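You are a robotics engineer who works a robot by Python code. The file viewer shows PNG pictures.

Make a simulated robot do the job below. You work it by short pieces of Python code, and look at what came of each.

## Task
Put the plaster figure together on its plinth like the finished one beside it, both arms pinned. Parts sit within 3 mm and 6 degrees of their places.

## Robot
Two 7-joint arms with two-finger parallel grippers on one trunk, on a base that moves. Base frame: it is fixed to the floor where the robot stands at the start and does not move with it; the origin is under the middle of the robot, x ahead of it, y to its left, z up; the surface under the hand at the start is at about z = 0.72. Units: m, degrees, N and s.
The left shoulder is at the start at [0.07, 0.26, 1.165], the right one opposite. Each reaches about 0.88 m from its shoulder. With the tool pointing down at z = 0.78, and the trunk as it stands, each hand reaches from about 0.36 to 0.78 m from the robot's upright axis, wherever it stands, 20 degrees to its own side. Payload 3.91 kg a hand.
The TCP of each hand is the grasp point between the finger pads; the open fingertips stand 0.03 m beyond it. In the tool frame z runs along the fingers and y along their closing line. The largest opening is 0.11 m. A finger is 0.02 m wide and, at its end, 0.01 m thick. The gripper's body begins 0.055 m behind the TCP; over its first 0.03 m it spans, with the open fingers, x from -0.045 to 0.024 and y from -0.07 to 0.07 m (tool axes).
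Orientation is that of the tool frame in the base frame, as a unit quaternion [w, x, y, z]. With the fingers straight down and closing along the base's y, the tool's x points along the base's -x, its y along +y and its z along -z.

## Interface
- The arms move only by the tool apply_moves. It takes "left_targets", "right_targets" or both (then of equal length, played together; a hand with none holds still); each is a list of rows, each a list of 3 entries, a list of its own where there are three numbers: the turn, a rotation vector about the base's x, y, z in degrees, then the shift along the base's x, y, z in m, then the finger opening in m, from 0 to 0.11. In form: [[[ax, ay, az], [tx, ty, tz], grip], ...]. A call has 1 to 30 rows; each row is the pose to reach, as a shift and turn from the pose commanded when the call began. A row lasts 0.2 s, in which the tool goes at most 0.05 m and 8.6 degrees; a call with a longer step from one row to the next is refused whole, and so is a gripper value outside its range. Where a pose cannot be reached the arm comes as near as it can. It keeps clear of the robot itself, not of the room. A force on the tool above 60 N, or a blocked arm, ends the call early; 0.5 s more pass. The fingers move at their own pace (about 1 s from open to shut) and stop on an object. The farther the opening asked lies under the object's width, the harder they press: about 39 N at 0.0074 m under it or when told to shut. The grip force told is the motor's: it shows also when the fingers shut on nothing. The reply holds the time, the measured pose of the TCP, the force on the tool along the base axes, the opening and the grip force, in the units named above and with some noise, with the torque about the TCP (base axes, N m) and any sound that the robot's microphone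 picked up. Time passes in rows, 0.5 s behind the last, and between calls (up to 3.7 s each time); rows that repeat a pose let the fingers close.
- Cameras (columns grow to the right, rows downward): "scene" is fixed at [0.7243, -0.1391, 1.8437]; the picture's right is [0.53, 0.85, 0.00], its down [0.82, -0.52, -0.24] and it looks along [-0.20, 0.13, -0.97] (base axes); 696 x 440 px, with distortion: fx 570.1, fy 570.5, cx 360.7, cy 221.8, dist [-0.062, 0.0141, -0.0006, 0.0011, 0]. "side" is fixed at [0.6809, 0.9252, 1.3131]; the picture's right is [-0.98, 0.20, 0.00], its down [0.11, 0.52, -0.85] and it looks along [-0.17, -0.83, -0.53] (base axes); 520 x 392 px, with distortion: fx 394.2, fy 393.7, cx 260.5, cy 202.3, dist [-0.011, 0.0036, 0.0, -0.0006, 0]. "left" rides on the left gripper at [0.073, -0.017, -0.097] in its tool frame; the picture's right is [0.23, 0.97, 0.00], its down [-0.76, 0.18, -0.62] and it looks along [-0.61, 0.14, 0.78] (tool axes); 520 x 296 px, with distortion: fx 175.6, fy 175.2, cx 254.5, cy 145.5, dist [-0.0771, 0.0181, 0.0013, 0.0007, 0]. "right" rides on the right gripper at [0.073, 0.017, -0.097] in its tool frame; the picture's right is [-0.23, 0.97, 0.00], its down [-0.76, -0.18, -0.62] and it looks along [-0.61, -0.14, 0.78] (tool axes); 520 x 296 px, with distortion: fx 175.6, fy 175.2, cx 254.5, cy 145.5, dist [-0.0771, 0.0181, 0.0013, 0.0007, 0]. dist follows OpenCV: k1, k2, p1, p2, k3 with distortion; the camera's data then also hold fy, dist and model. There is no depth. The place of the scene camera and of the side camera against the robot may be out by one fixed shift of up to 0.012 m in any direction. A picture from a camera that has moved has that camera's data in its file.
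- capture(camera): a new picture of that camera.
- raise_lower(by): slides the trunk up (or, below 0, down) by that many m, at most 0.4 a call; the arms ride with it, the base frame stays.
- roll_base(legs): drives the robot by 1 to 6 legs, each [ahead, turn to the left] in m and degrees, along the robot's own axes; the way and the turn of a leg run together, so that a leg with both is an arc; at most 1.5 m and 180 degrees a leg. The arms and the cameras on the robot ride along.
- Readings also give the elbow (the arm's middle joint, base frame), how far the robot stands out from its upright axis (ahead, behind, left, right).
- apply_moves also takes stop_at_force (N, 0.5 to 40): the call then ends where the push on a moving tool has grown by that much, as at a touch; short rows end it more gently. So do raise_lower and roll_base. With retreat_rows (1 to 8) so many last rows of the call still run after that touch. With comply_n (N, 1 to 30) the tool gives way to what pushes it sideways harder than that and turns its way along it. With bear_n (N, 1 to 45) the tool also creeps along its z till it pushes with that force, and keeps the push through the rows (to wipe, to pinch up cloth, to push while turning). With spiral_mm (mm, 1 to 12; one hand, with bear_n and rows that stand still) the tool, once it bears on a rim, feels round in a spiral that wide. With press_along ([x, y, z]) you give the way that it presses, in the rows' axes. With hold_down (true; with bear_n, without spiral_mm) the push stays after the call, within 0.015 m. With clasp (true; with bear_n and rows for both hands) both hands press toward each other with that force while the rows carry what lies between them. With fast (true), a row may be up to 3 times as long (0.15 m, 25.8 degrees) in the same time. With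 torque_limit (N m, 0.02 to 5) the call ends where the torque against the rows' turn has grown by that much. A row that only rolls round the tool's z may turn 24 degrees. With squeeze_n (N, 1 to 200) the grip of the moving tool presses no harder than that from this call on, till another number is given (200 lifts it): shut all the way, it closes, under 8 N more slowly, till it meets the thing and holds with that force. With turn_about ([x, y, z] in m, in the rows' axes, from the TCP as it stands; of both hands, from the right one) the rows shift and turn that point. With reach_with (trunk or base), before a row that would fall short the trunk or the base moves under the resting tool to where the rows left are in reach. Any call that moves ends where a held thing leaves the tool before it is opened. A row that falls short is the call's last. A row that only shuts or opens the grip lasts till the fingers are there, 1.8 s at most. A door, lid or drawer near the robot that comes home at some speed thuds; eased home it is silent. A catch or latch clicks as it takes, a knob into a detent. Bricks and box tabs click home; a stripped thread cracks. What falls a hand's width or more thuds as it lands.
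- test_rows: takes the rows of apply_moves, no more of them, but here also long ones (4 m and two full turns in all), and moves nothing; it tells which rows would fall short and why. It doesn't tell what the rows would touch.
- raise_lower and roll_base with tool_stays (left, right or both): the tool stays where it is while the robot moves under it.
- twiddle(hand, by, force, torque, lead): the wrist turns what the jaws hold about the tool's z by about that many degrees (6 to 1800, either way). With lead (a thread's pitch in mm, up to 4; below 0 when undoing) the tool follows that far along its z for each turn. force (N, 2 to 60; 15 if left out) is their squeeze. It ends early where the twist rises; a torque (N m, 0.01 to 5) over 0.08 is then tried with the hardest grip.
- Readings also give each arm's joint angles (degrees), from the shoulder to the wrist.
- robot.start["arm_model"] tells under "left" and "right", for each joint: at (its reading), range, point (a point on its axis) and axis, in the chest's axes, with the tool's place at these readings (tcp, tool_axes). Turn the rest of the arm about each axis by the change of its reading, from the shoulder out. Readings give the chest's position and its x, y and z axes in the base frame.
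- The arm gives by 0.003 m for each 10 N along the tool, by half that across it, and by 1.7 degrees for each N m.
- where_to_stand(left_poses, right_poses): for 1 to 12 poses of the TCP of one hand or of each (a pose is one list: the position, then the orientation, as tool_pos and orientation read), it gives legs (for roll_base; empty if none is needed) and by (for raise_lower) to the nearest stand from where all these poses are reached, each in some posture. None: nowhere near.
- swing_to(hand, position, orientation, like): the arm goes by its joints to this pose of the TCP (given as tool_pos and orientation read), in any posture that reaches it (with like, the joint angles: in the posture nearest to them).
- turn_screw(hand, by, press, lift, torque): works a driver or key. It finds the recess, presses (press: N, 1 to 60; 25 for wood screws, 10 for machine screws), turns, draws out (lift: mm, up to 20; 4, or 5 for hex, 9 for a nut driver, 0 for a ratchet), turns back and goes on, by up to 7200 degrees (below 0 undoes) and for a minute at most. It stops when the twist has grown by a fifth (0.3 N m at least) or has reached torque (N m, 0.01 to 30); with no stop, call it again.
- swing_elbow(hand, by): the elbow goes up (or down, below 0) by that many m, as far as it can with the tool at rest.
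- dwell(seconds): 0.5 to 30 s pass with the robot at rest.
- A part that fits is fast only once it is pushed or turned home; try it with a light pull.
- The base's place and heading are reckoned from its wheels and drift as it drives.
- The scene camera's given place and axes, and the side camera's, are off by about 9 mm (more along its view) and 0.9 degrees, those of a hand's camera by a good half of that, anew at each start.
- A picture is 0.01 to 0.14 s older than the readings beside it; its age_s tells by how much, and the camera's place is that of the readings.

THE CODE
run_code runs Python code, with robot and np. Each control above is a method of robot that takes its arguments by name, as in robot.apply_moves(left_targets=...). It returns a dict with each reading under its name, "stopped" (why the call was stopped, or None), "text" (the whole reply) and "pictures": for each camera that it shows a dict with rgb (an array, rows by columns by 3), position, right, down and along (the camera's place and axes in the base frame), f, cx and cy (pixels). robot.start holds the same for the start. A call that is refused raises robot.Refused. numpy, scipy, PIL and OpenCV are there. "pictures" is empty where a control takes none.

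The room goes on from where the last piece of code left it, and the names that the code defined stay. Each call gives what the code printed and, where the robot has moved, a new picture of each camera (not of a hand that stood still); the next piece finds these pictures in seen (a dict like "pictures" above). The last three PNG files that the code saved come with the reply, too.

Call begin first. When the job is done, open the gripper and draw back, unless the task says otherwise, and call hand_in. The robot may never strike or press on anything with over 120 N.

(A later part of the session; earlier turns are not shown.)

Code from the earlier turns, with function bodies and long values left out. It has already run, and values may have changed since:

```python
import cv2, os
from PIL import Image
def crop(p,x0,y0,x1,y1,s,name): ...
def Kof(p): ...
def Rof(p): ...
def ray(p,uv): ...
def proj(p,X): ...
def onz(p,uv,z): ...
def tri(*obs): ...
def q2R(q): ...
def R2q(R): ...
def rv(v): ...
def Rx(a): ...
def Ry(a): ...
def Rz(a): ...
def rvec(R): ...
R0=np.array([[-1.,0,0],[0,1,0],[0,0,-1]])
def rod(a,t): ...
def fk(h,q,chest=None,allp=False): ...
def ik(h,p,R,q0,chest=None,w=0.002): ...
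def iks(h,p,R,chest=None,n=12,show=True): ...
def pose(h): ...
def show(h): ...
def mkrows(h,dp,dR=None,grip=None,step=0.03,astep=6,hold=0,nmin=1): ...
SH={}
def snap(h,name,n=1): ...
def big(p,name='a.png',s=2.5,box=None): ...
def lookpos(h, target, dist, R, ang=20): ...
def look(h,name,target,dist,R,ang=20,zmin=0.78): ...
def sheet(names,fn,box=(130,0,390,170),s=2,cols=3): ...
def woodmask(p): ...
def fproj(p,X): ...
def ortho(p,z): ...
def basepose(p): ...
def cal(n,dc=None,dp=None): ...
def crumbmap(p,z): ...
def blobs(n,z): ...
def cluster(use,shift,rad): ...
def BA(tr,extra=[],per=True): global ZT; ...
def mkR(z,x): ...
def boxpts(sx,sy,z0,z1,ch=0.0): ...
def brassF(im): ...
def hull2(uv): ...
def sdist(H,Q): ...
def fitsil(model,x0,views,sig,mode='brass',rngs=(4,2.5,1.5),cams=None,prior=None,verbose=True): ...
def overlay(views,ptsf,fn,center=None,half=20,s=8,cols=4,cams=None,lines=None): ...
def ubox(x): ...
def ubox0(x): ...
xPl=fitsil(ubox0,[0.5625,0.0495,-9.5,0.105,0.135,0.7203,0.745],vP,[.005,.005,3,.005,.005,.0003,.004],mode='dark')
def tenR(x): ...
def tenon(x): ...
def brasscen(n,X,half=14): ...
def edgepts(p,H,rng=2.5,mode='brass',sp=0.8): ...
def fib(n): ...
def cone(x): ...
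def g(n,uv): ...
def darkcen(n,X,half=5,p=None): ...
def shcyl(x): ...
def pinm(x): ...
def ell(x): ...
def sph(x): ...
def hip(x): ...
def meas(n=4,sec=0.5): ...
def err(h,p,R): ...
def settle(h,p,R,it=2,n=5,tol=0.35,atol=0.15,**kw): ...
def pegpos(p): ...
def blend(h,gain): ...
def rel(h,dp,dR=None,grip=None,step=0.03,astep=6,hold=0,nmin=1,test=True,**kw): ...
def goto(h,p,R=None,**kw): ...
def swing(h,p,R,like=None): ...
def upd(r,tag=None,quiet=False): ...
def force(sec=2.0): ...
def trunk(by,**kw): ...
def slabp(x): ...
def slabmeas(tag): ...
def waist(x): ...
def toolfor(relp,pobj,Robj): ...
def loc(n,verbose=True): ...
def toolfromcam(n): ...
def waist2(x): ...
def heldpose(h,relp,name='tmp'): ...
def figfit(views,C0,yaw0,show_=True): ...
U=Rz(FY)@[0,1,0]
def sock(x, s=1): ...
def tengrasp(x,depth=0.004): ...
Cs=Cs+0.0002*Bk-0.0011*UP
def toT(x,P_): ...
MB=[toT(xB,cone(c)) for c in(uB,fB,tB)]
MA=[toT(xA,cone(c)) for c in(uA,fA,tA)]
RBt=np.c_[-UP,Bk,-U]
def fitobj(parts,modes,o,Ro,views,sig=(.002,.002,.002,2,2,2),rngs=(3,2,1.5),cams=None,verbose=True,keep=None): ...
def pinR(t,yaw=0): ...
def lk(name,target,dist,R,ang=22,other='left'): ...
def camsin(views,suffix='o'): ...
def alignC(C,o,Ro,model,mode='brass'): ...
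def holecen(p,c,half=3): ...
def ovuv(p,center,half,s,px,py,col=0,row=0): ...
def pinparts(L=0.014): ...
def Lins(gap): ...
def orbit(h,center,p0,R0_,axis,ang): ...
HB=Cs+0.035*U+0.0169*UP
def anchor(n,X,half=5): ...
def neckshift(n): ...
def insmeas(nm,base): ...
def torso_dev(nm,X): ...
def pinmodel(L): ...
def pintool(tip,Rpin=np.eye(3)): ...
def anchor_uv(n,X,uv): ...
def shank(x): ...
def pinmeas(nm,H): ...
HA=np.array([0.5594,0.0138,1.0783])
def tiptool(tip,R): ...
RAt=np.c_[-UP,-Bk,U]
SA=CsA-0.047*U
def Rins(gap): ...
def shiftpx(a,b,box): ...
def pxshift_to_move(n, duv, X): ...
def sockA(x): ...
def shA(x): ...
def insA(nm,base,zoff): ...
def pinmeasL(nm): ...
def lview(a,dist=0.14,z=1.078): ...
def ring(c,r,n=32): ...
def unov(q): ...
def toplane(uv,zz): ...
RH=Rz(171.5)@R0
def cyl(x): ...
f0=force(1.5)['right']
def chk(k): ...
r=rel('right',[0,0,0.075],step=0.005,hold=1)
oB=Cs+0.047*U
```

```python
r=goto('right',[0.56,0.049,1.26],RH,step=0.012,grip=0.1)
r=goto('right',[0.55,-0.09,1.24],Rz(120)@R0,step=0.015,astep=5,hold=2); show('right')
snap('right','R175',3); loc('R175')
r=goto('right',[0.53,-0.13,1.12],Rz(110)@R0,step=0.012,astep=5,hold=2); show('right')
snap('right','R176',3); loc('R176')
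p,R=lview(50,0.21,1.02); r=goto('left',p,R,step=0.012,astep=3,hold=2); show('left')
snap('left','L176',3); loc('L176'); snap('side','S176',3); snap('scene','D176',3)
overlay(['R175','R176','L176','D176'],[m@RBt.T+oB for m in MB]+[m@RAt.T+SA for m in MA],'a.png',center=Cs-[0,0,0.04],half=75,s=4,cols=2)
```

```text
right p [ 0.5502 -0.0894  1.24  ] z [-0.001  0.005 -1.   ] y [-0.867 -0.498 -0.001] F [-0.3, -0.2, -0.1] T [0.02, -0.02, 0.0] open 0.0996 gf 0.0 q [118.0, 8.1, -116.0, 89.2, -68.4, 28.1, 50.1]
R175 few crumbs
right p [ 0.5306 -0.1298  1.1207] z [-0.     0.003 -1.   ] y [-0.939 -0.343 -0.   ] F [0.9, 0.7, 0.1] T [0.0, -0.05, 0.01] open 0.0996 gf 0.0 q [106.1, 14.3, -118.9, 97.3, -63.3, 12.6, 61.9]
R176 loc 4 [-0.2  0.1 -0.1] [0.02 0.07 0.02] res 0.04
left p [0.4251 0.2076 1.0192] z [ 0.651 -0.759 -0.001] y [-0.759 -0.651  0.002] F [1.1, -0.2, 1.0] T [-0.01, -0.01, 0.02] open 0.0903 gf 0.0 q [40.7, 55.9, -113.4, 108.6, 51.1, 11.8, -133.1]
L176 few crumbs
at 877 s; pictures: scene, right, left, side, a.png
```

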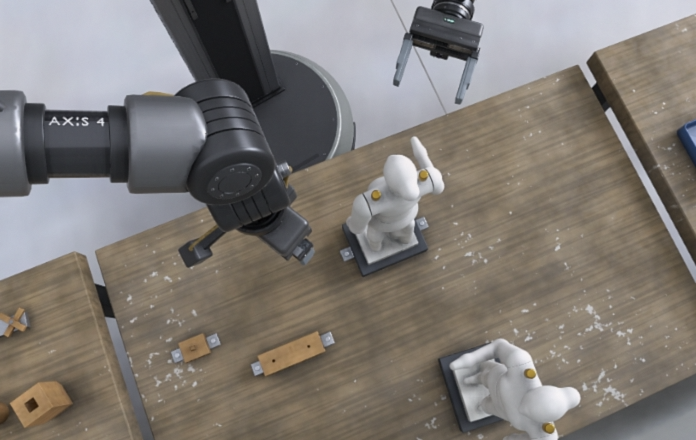

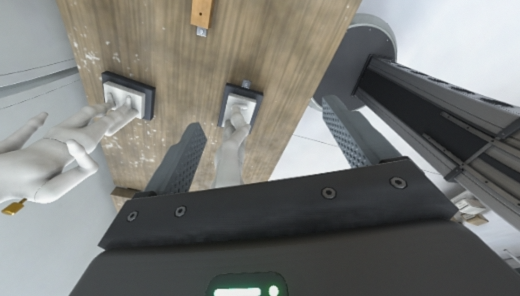

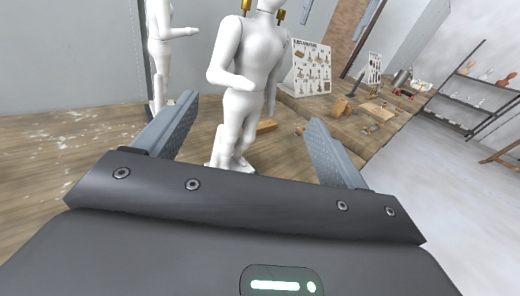

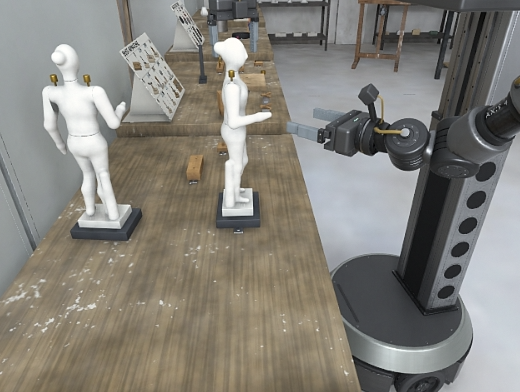

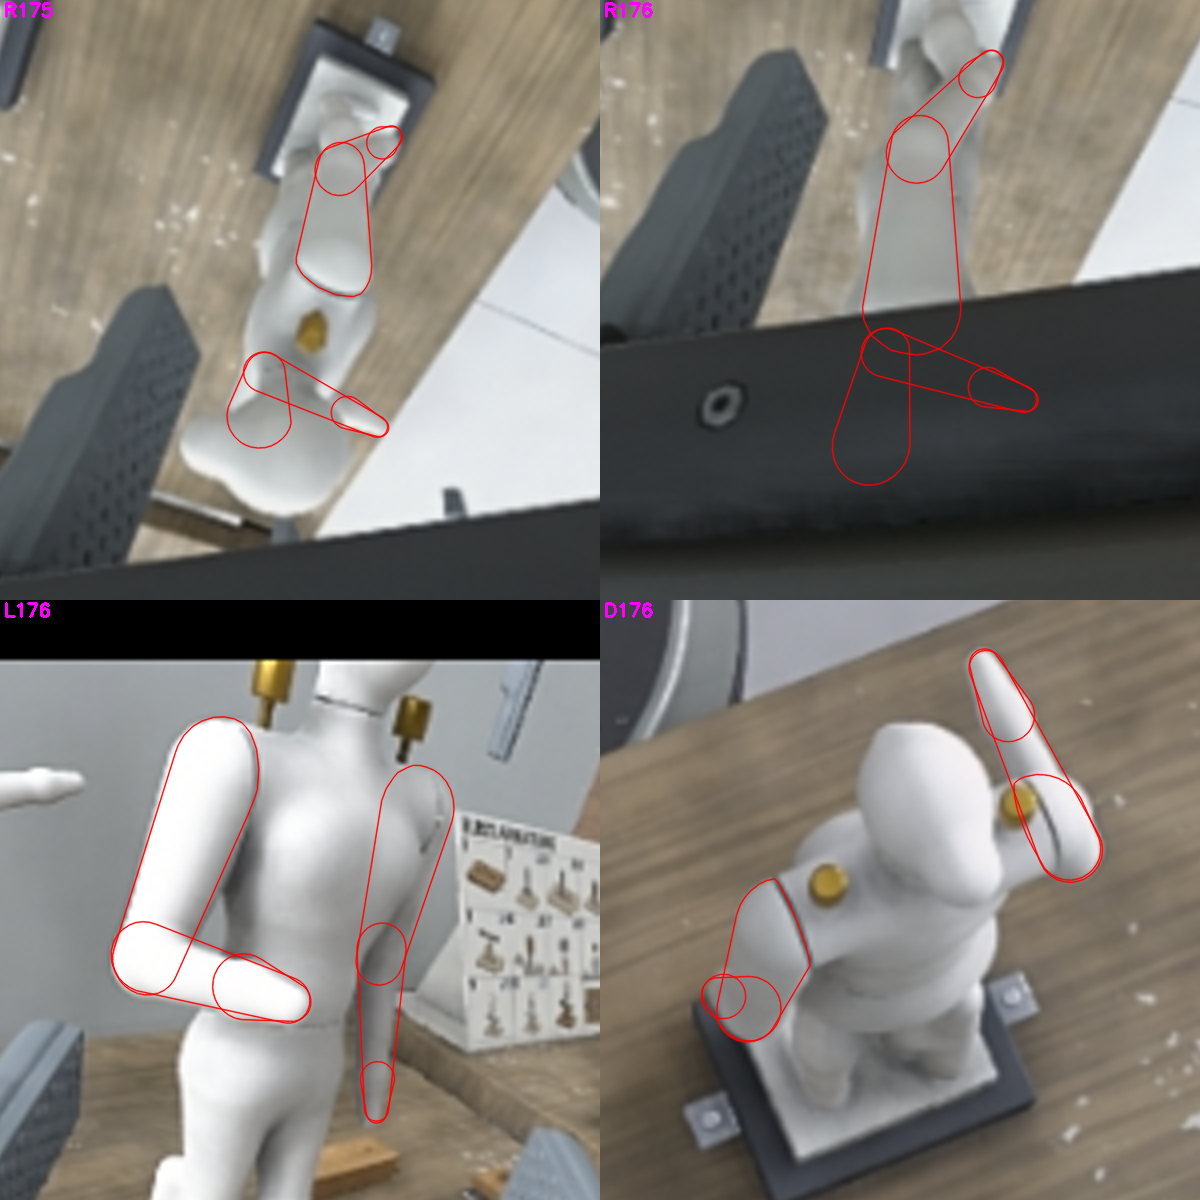

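```python
loc('R173'); loc('L174')
print('bent'); ob,Rb=fitobj(MB,['white']*3,oB,RBt,['R173','R174','L174','L176','D176','S176'],sig=(.004,.004,.004,5,5,5))
print('straight'); oa,Ra=fitobj(MA,['white']*3,SA,RAt,['R173','R174','L174','L176','D176','R175'],sig=(.004,.004,.004,5,5,5),keep=lambda n,k: not(n[0]=='L' and k==0))
for o,R,o0,R0_,M in((ob,Rb,oB,RBt,MB),(oa,Ra,SA,RAt,MA)):
    print('root mm',np.round(np.linalg.norm(o-o0)*1000,1),'angle',np.round(np.linalg.norm(rvec(R@R0_.T)),1),[np.round(np.linalg.norm((R-R0_)@m.mean(0)+o-o0)*1000,1) for m in M])
im=SH['D176']['rgb']; Image.fromarray(cv2.resize(im[120:440,310:620],None,fx=3,fy=3,interpolation=cv2.INTER_CUBIC)).save('a.png')
im=SH['S176']['rgb']; Image.fromarray(cv2.resize(im[25:250,30:290],None,fx=4,fy=4,interpolation=cv2.INTER_CUBIC)).save('b.png')
print([k for k in SH if k[0] in 'DS'][:10]); 
a=robot.start['pictures']['side']['rgb'][25:250,30:150]; b=SH['S176']['rgb'][25:250,30:150]
Image.fromarray(cv2.resize(np.hstack([a,b]),None,fx=4,fy=4,interpolation=cv2.INTER_CUBIC)).save('c.png')
```

```text
R173 loc 24 [-0.3 -0.1 -0.1] [0.01 0.04 0.04] res 0.05
L174 loc 3 [-0. -0. -0.] [-0.    0.   -0.01] res 0.09
bent
dpos [ 0.63  1.67 -0.15] drot [-2.31  0.41  0.55] res 0.31 {('R173', 0): 54, ('R173', 1): 38, ('R173', 2): 1, ('R174', 0): 33, ('R174', 1): 67, ('R174', 2): 32, ('L174', 0): 174, ('L174', 1): 85, ('L174', 2): 65, ('L176', 0): 152, ('L176', 1): 74, ('L176', 2): 47, ('D176', 0): 23, ('D176', 1): 92, ('D176', 2): 51, ('S176', 0): 80, ('S176', 1): 75, ('S176', 2): 41}
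straight
dpos [-0.   -0.74 -0.04] drot [2.08 0.08 2.06] res 0.25 {('R173', 0): 98, ('R173', 1): 32, ('R173', 2): 2, ('R174', 0): 77, ('R174', 1): 38, ('R174', 2): 3, ('L174', 1): 54, ('L174', 2): 31, ('L176', 1): 55, ('L176', 2): 32, ('D176', 0): 87, ('D176', 1): 11, ('D176', 2): 17, ('R175', 0): 83, ('R175', 1): 24, ('R175', 2): 10}
root mm 1.8 angle 2.4 [np.float64(0.9), np.float64(1.3), np.float64(1.3)]
root mm 0.7 angle 2.9 [np.float64(0.9), np.float64(2.9), np.float64(3.6)]
['S0', 'D0', 'D1', 'S1', 'D28', 'S28', 'D2', 'S2', 'D44', 'S44']
at 877 s; pictures: a.png, b.png, c.png
```

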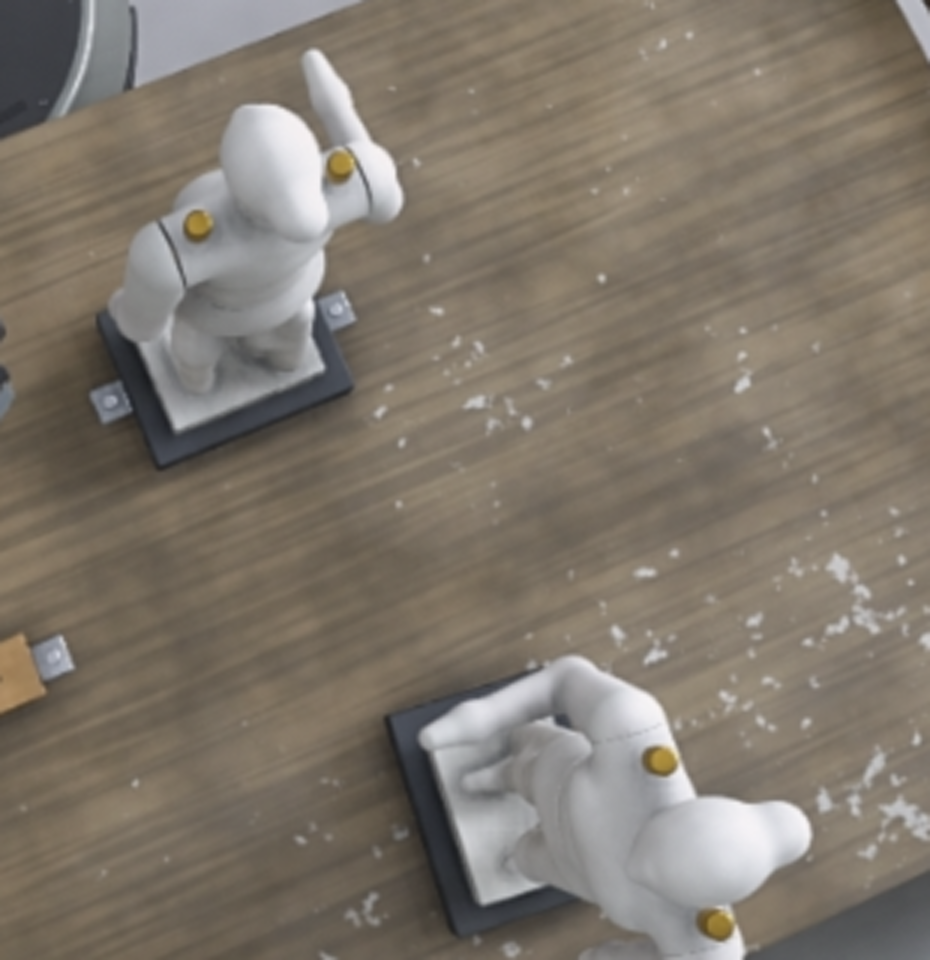

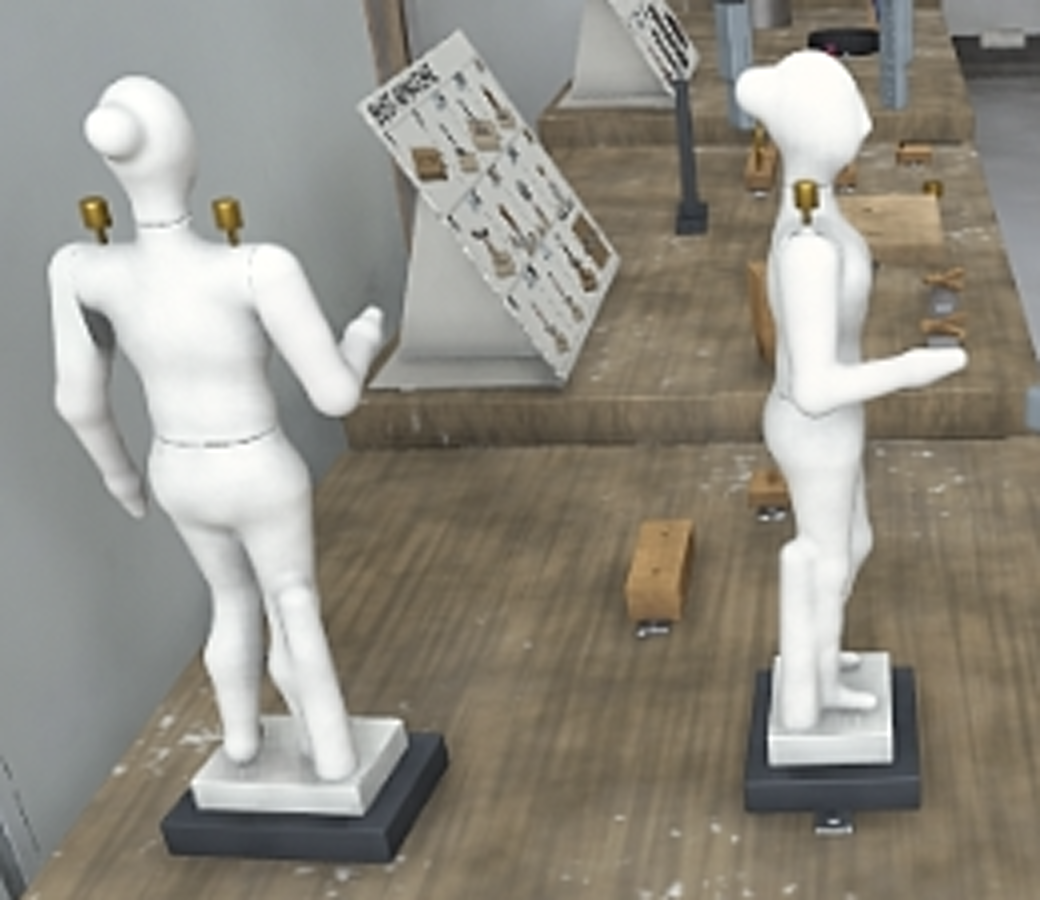

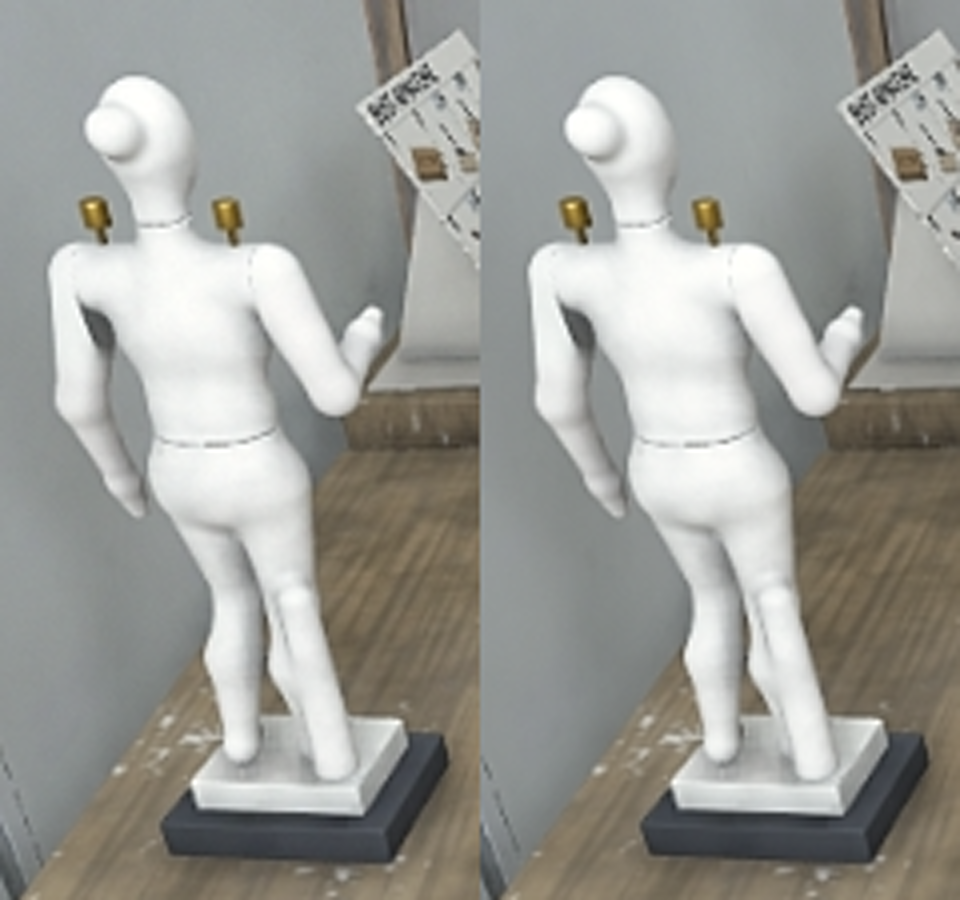

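```python
def pm(x): return pinm([x[0],x[1],x[2],0.0060,0.0135])
for H in (HA,HB):
    x=fitsil(pm,[H[0],H[1],1.1015],['R173','R174','L174','L176','D176','L169'],[.002,.002,.002],rngs=(2,1.5))
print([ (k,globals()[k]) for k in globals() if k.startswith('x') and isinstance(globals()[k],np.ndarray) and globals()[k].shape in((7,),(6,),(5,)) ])
ims=[]
for n,c in(('R175',[0.565,0.049,0.75]),('R176',[0.565,0.049,0.75]),('R174',[0.565,0.049,0.75]),('S176',[0.565,0.049,0.75])):
    print(n,fproj(cal(n),np.array(c)))
# rectified top views at slab top / plinth top
def rect(n,c,z,yaw,half=0.065,res=0.00025):
    g=np.arange(-half,half,res); X,Y=np.meshgrid(g,g)
    P=np.c_[X.ravel(),-Y.ravel(),0*X.ravel()]@Rz(yaw).T+[c[0],c[1],z]
    uv=fproj(cal(n),P).astype(np.float32)
    return cv2.remap(SH[n]['rgb'],uv[:,0].reshape(X.shape),uv[:,1].reshape(X.shape),cv2.INTER_CUBIC)
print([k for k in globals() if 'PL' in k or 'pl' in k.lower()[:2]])
```

```text
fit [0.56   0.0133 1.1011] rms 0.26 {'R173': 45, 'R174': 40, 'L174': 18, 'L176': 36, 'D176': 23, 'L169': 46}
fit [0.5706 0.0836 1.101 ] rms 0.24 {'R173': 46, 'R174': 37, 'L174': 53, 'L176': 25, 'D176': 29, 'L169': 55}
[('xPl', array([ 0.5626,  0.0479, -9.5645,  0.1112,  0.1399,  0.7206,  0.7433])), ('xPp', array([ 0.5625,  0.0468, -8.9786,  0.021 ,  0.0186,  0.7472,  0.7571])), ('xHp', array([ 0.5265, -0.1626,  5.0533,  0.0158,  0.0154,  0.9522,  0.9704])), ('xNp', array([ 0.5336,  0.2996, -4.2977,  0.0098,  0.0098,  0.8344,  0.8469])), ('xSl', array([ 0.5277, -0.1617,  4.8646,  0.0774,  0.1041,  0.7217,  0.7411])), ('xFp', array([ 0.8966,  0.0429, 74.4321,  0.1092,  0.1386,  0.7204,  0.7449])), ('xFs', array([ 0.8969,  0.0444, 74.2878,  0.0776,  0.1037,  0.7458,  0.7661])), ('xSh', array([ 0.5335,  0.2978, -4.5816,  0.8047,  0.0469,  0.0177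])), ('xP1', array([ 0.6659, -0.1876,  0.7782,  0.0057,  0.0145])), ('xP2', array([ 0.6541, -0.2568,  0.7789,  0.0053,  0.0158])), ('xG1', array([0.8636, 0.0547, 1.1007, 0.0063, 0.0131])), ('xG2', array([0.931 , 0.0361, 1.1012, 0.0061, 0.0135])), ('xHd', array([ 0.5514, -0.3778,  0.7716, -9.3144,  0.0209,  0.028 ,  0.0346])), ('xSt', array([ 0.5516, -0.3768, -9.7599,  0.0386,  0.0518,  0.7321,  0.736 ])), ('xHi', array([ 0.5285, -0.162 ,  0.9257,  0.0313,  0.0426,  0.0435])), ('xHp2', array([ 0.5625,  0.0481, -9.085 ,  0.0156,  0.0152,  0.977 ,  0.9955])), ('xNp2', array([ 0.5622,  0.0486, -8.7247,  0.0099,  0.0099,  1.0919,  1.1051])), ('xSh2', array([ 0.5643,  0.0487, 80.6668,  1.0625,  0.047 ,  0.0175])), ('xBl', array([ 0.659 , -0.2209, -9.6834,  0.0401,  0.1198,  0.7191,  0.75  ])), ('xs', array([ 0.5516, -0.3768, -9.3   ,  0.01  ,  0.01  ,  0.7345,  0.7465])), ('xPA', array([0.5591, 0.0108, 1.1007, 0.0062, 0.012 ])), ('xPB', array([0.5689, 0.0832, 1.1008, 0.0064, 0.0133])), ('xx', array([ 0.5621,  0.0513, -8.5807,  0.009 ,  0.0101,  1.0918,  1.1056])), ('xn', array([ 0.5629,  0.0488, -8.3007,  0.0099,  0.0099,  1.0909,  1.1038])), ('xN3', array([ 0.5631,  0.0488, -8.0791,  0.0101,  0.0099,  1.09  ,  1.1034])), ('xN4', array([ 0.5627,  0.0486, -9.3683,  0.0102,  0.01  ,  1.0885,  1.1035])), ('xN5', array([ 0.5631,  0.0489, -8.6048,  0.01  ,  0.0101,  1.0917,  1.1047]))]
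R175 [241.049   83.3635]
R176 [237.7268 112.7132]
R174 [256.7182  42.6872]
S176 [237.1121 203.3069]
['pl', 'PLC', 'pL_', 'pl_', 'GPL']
at 877 s; pictures: none, as the robot has not moved
```

```python
x0=np.array([0.5626,0.0479,-9.4,0.0775,0.104,0.7455,0.7655])
V=['R173','R174','R175','R176','S176','D176']
xs_=fitsil(ubox,x0,V,[.003,.003,3,.0005,.0005,.0005,.0005],mode='white',rngs=(2.5,1.5))
xp_=fitsil(ubox,xPl,V,[.003,.003,3,.0005,.0005,.0005,.0005],mode='dark',rngs=(2.5,1.5))
overlay(V,[ubox(x0),ubox(xPl)],'a.png',center=[0.5626,0.0479,0.75],half=42,s=5,cols=3)
```

```text
fit [ 0.5636  0.0489 -9.5872  0.0774  0.1041  0.746   0.7679] rms 0.19 {'R173': 109, 'R174': 101, 'R175': 79, 'R176': 107, 'S176': 129, 'D176': 130}
fit [ 0.5629  0.048  -9.7455  0.1107  0.1391  0.7207  0.7451] rms 0.24 {'R173': 179, 'R174': 148, 'R175': 139, 'R176': 177, 'S176': 156, 'D176': 214}
at 877 s; pictures: a.png
```

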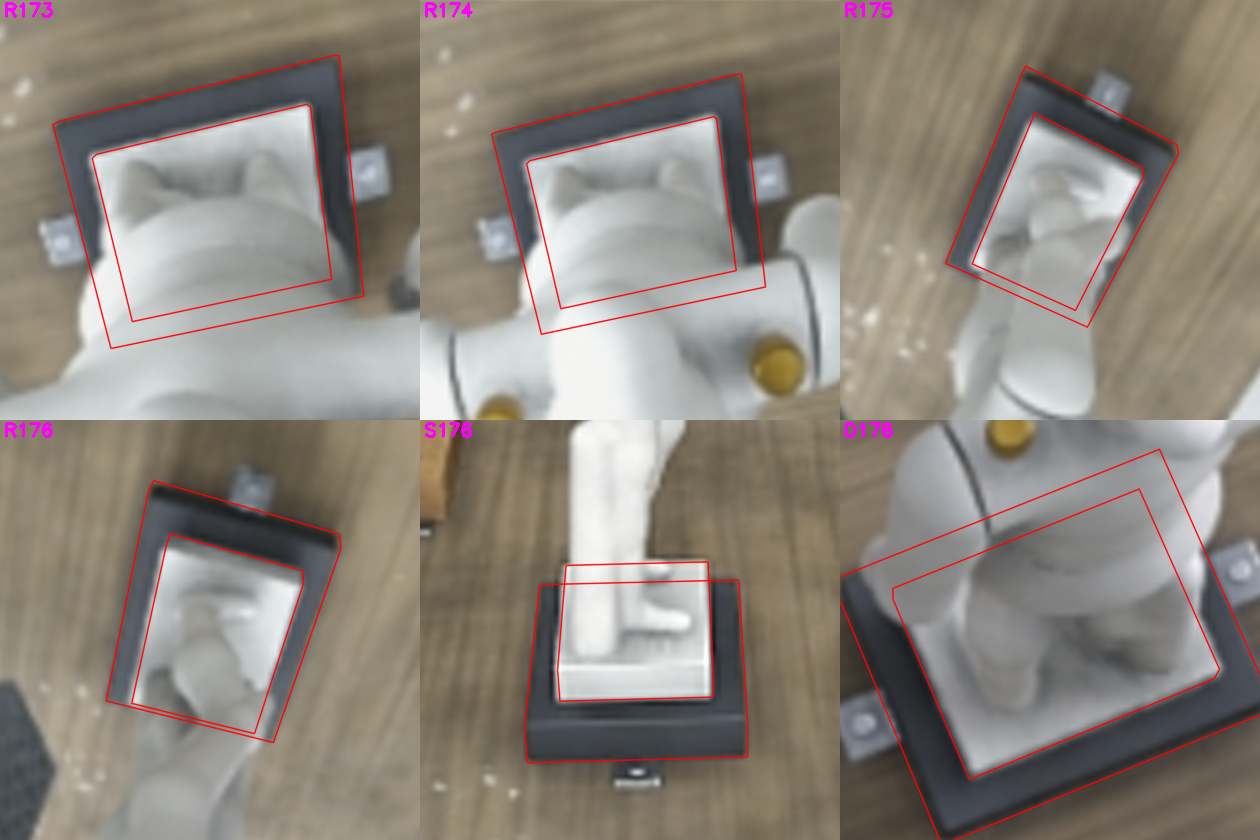

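```python
def crop(n,c,half,s=6):
    uv=fproj(cal(n),np.array(c)); M=np.array([[s,0,-(uv[0]-half)*s],[0,s,-(uv[1]-half)*s]])
    im=cv2.warpAffine(SH[n]['rgb'],M,(2*half*s,2*half*s),flags=cv2.INTER_CUBIC); im=(255*(im/255.)**0.7).astype(np.uint8); cv2.putText(im,n,(4,16),0,0.6,(255,0,255),2); return im
good=[]
for n,p in SH.items():
    if n[0] in 'LR' and 'tool' in p:
        try: C=cal(n)
        except Exception: continue
        v=np.array([0.5626,0.0479,0.735])-C['position']
        if v@C['along']>0:
            uv=fproj(C,np.array([0.5626,0.0479,0.735]))
            if 60<uv[0]<460 and 20<uv[1]<130 and np.linalg.norm(v)<0.42: good.append((n,np.round(C['position'],2)))
print(good)
ims=[crop('R176',[0.897,0.043,0.74],36),crop('D0',[0.5626,0.0479,0.74],54,4),crop('S0',[0.5626,0.0479,0.74],36)]
ims+=[crop(n,[0.5626,0.0479,0.74],72,3) for n,_ in good[:3]]
while len(ims)<6: ims.append(ims[0]*0)
Image.fromarray(np.vstack([np.hstack(ims[:3]),np.hstack(ims[3:6])])).save('a.png')
```

```text
[('L5', array([0.44, 0.26, 1.  ])), ('L7', array([0.6, 0.3, 1. ])), ('L16', array([0.52, 0.17, 1.06])), ('L17', array([0.53, 0.1 , 0.93])), ('L18', array([0.49, 0.07, 0.93])), ('L19', array([0.59, 0.1 , 0.93])), ('L20', array([0.62, 0.05, 0.93])), ('L21', array([ 0.61, -0.  ,  0.93])), ('L22', array([ 0.57, -0.03,  0.93])), ('L23', array([ 0.56, -0.01,  1.06])), ('L24', array([0.61, 0.12, 1.08])), ('L34', array([0.6 , 0.14, 1.05])), ('R28', array([ 0.54, -0.02,  1.07])), ('R29', array([ 0.54, -0.02,  1.1 ])), ('R30', array([ 0.54, -0.02,  1.14])), ('R84', array([ 0.63, -0.3 ,  0.92]))]
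at 877 s; pictures: a.png
```

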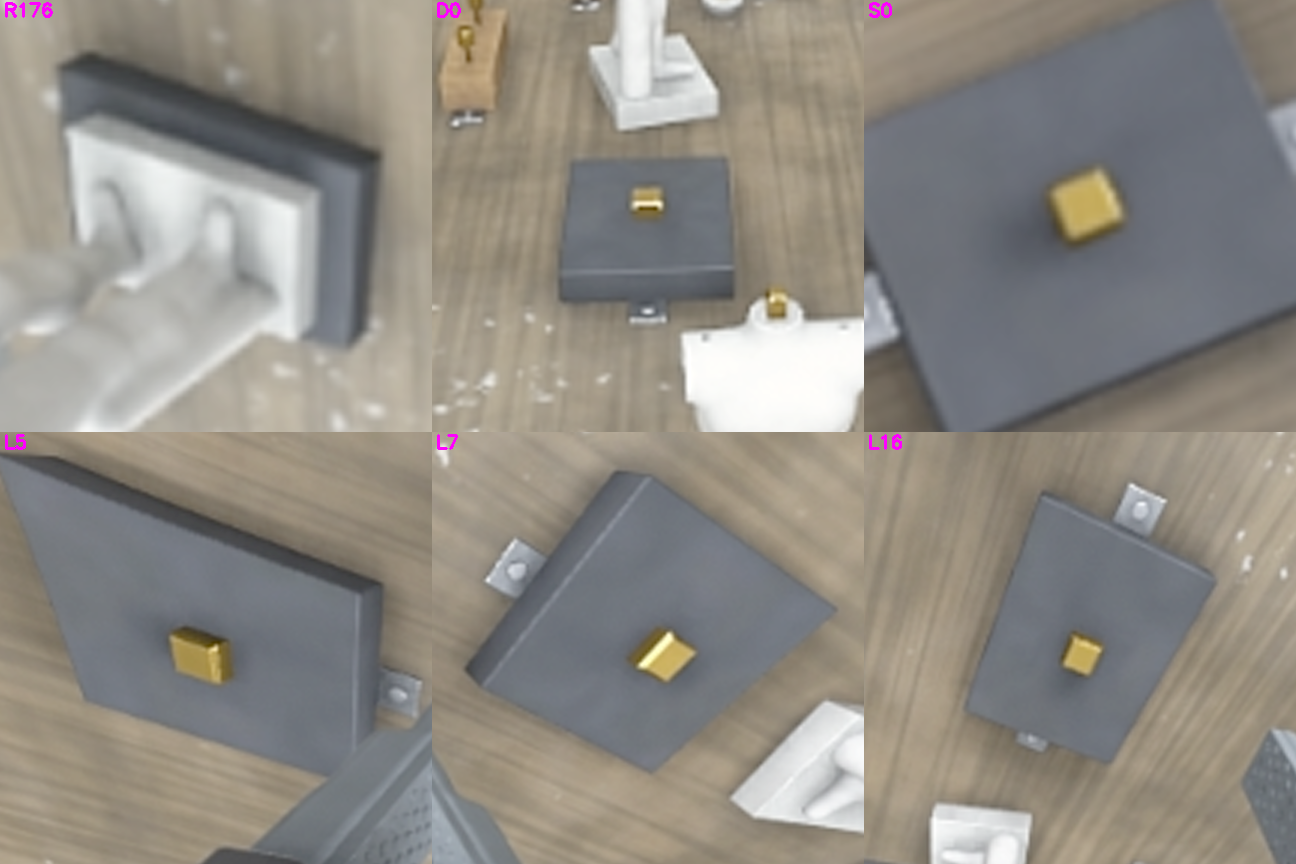

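```python
r=goto('right',[0.48,-0.32,1.18],step=0.02,grip=0.11); show('right')
r=goto('left',[0.42,0.36,1.12],step=0.02,grip=0.11); show('left')
force(8)
snap('scene','D177',3); snap('side','S177',3)
print('figure shift px',shiftpx('D176','D177',(355,140,445,250)),shiftpx('S176','S177',(212,36,275,225)))
Image.fromarray(cv2.resize(SH['S177']['rgb'][25:250,30:290],None,fx=4,fy=4,interpolation=cv2.INTER_CUBIC)).save('b.png')
Image.fromarray(np.hstack([robot.start['pictures']['scene']['rgb'],SH['D177']['rgb']])).save('a.png')
```

```text
right p [ 0.4797 -0.3206  1.1797] z [-0.001  0.006 -1.   ] y [-0.938 -0.345 -0.001] F [-0.1, -0.4, -0.6] T [0.0, -0.06, 0.0] open 0.11 gf 0.1 q [119.0, 42.5, -124.6, 114.7, -68.4, 13.5, 48.1]
left p [0.4192 0.3604 1.1225] z [ 0.65 -0.76 -0.  ] y [-0.76  -0.65   0.003] F [0.5, -0.3, 0.1] T [0.0, 0.03, 0.02] open 0.1099 gf 0.0 q [50.4, 81.3, -111.9, 113.1, 43.6, 27.3, -118.9]
figure shift px [-0.0276 -0.0021] [-0.0192  0.0246]
at 890 s; pictures: scene, right, left, side, b.png, a.png
```

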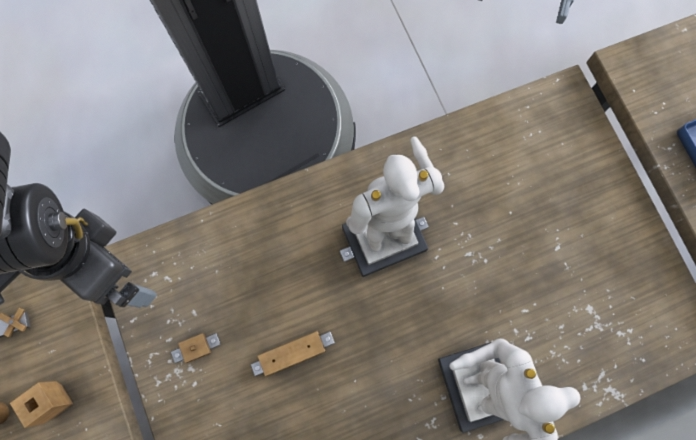

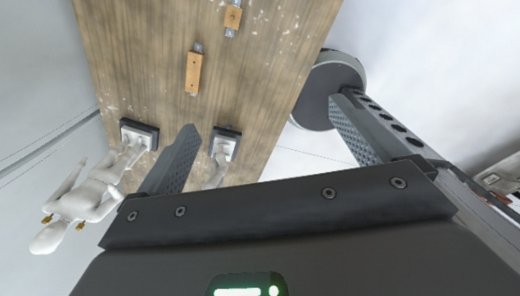

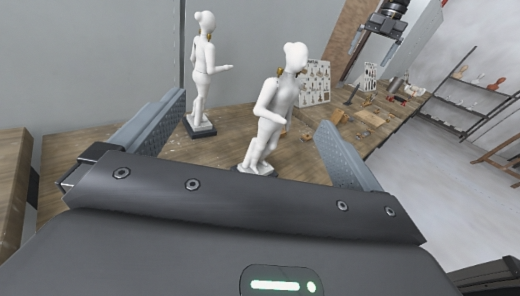

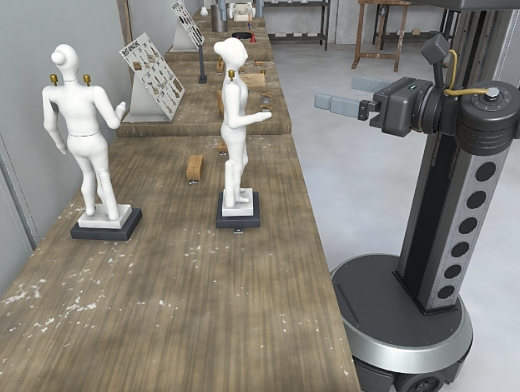

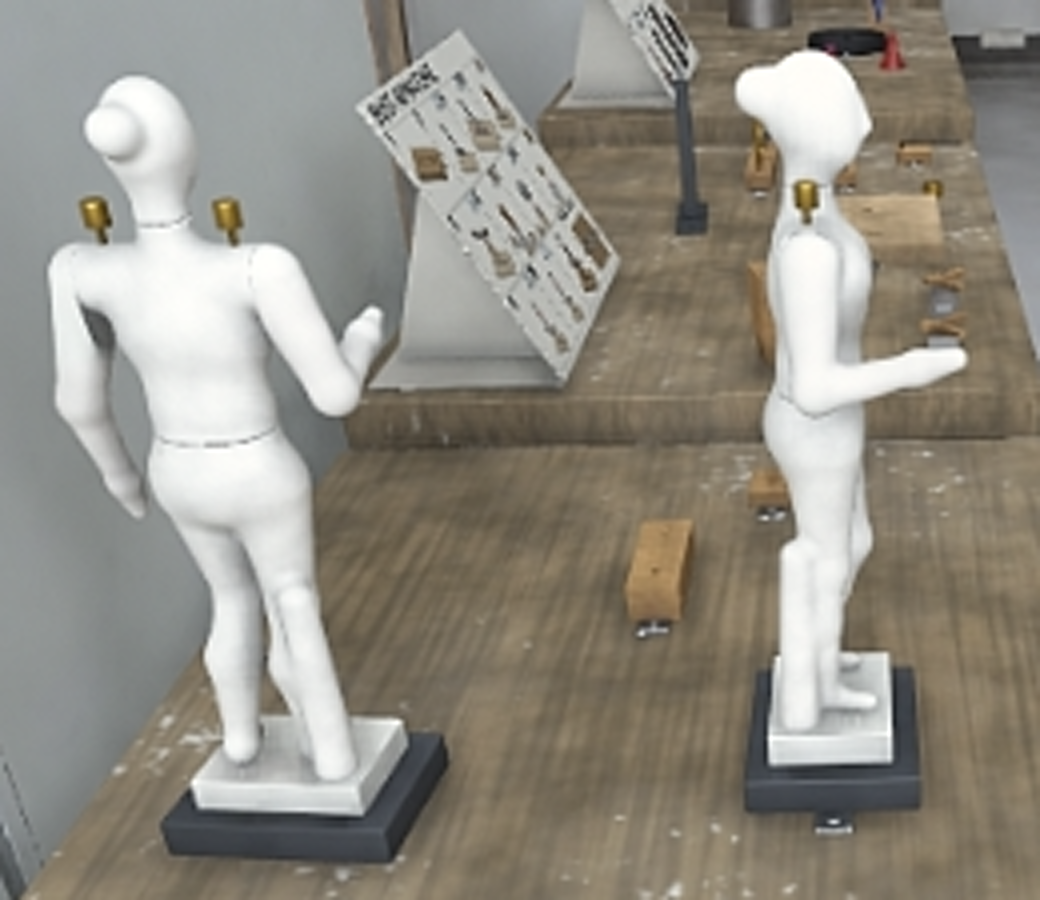

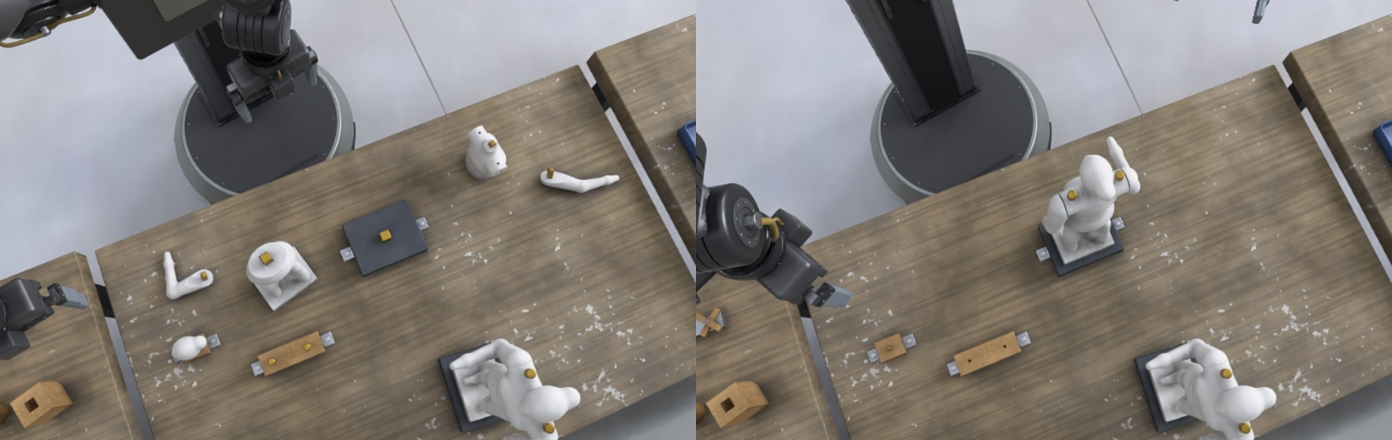

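Request:
hand_in()

```text
Handed in.
```

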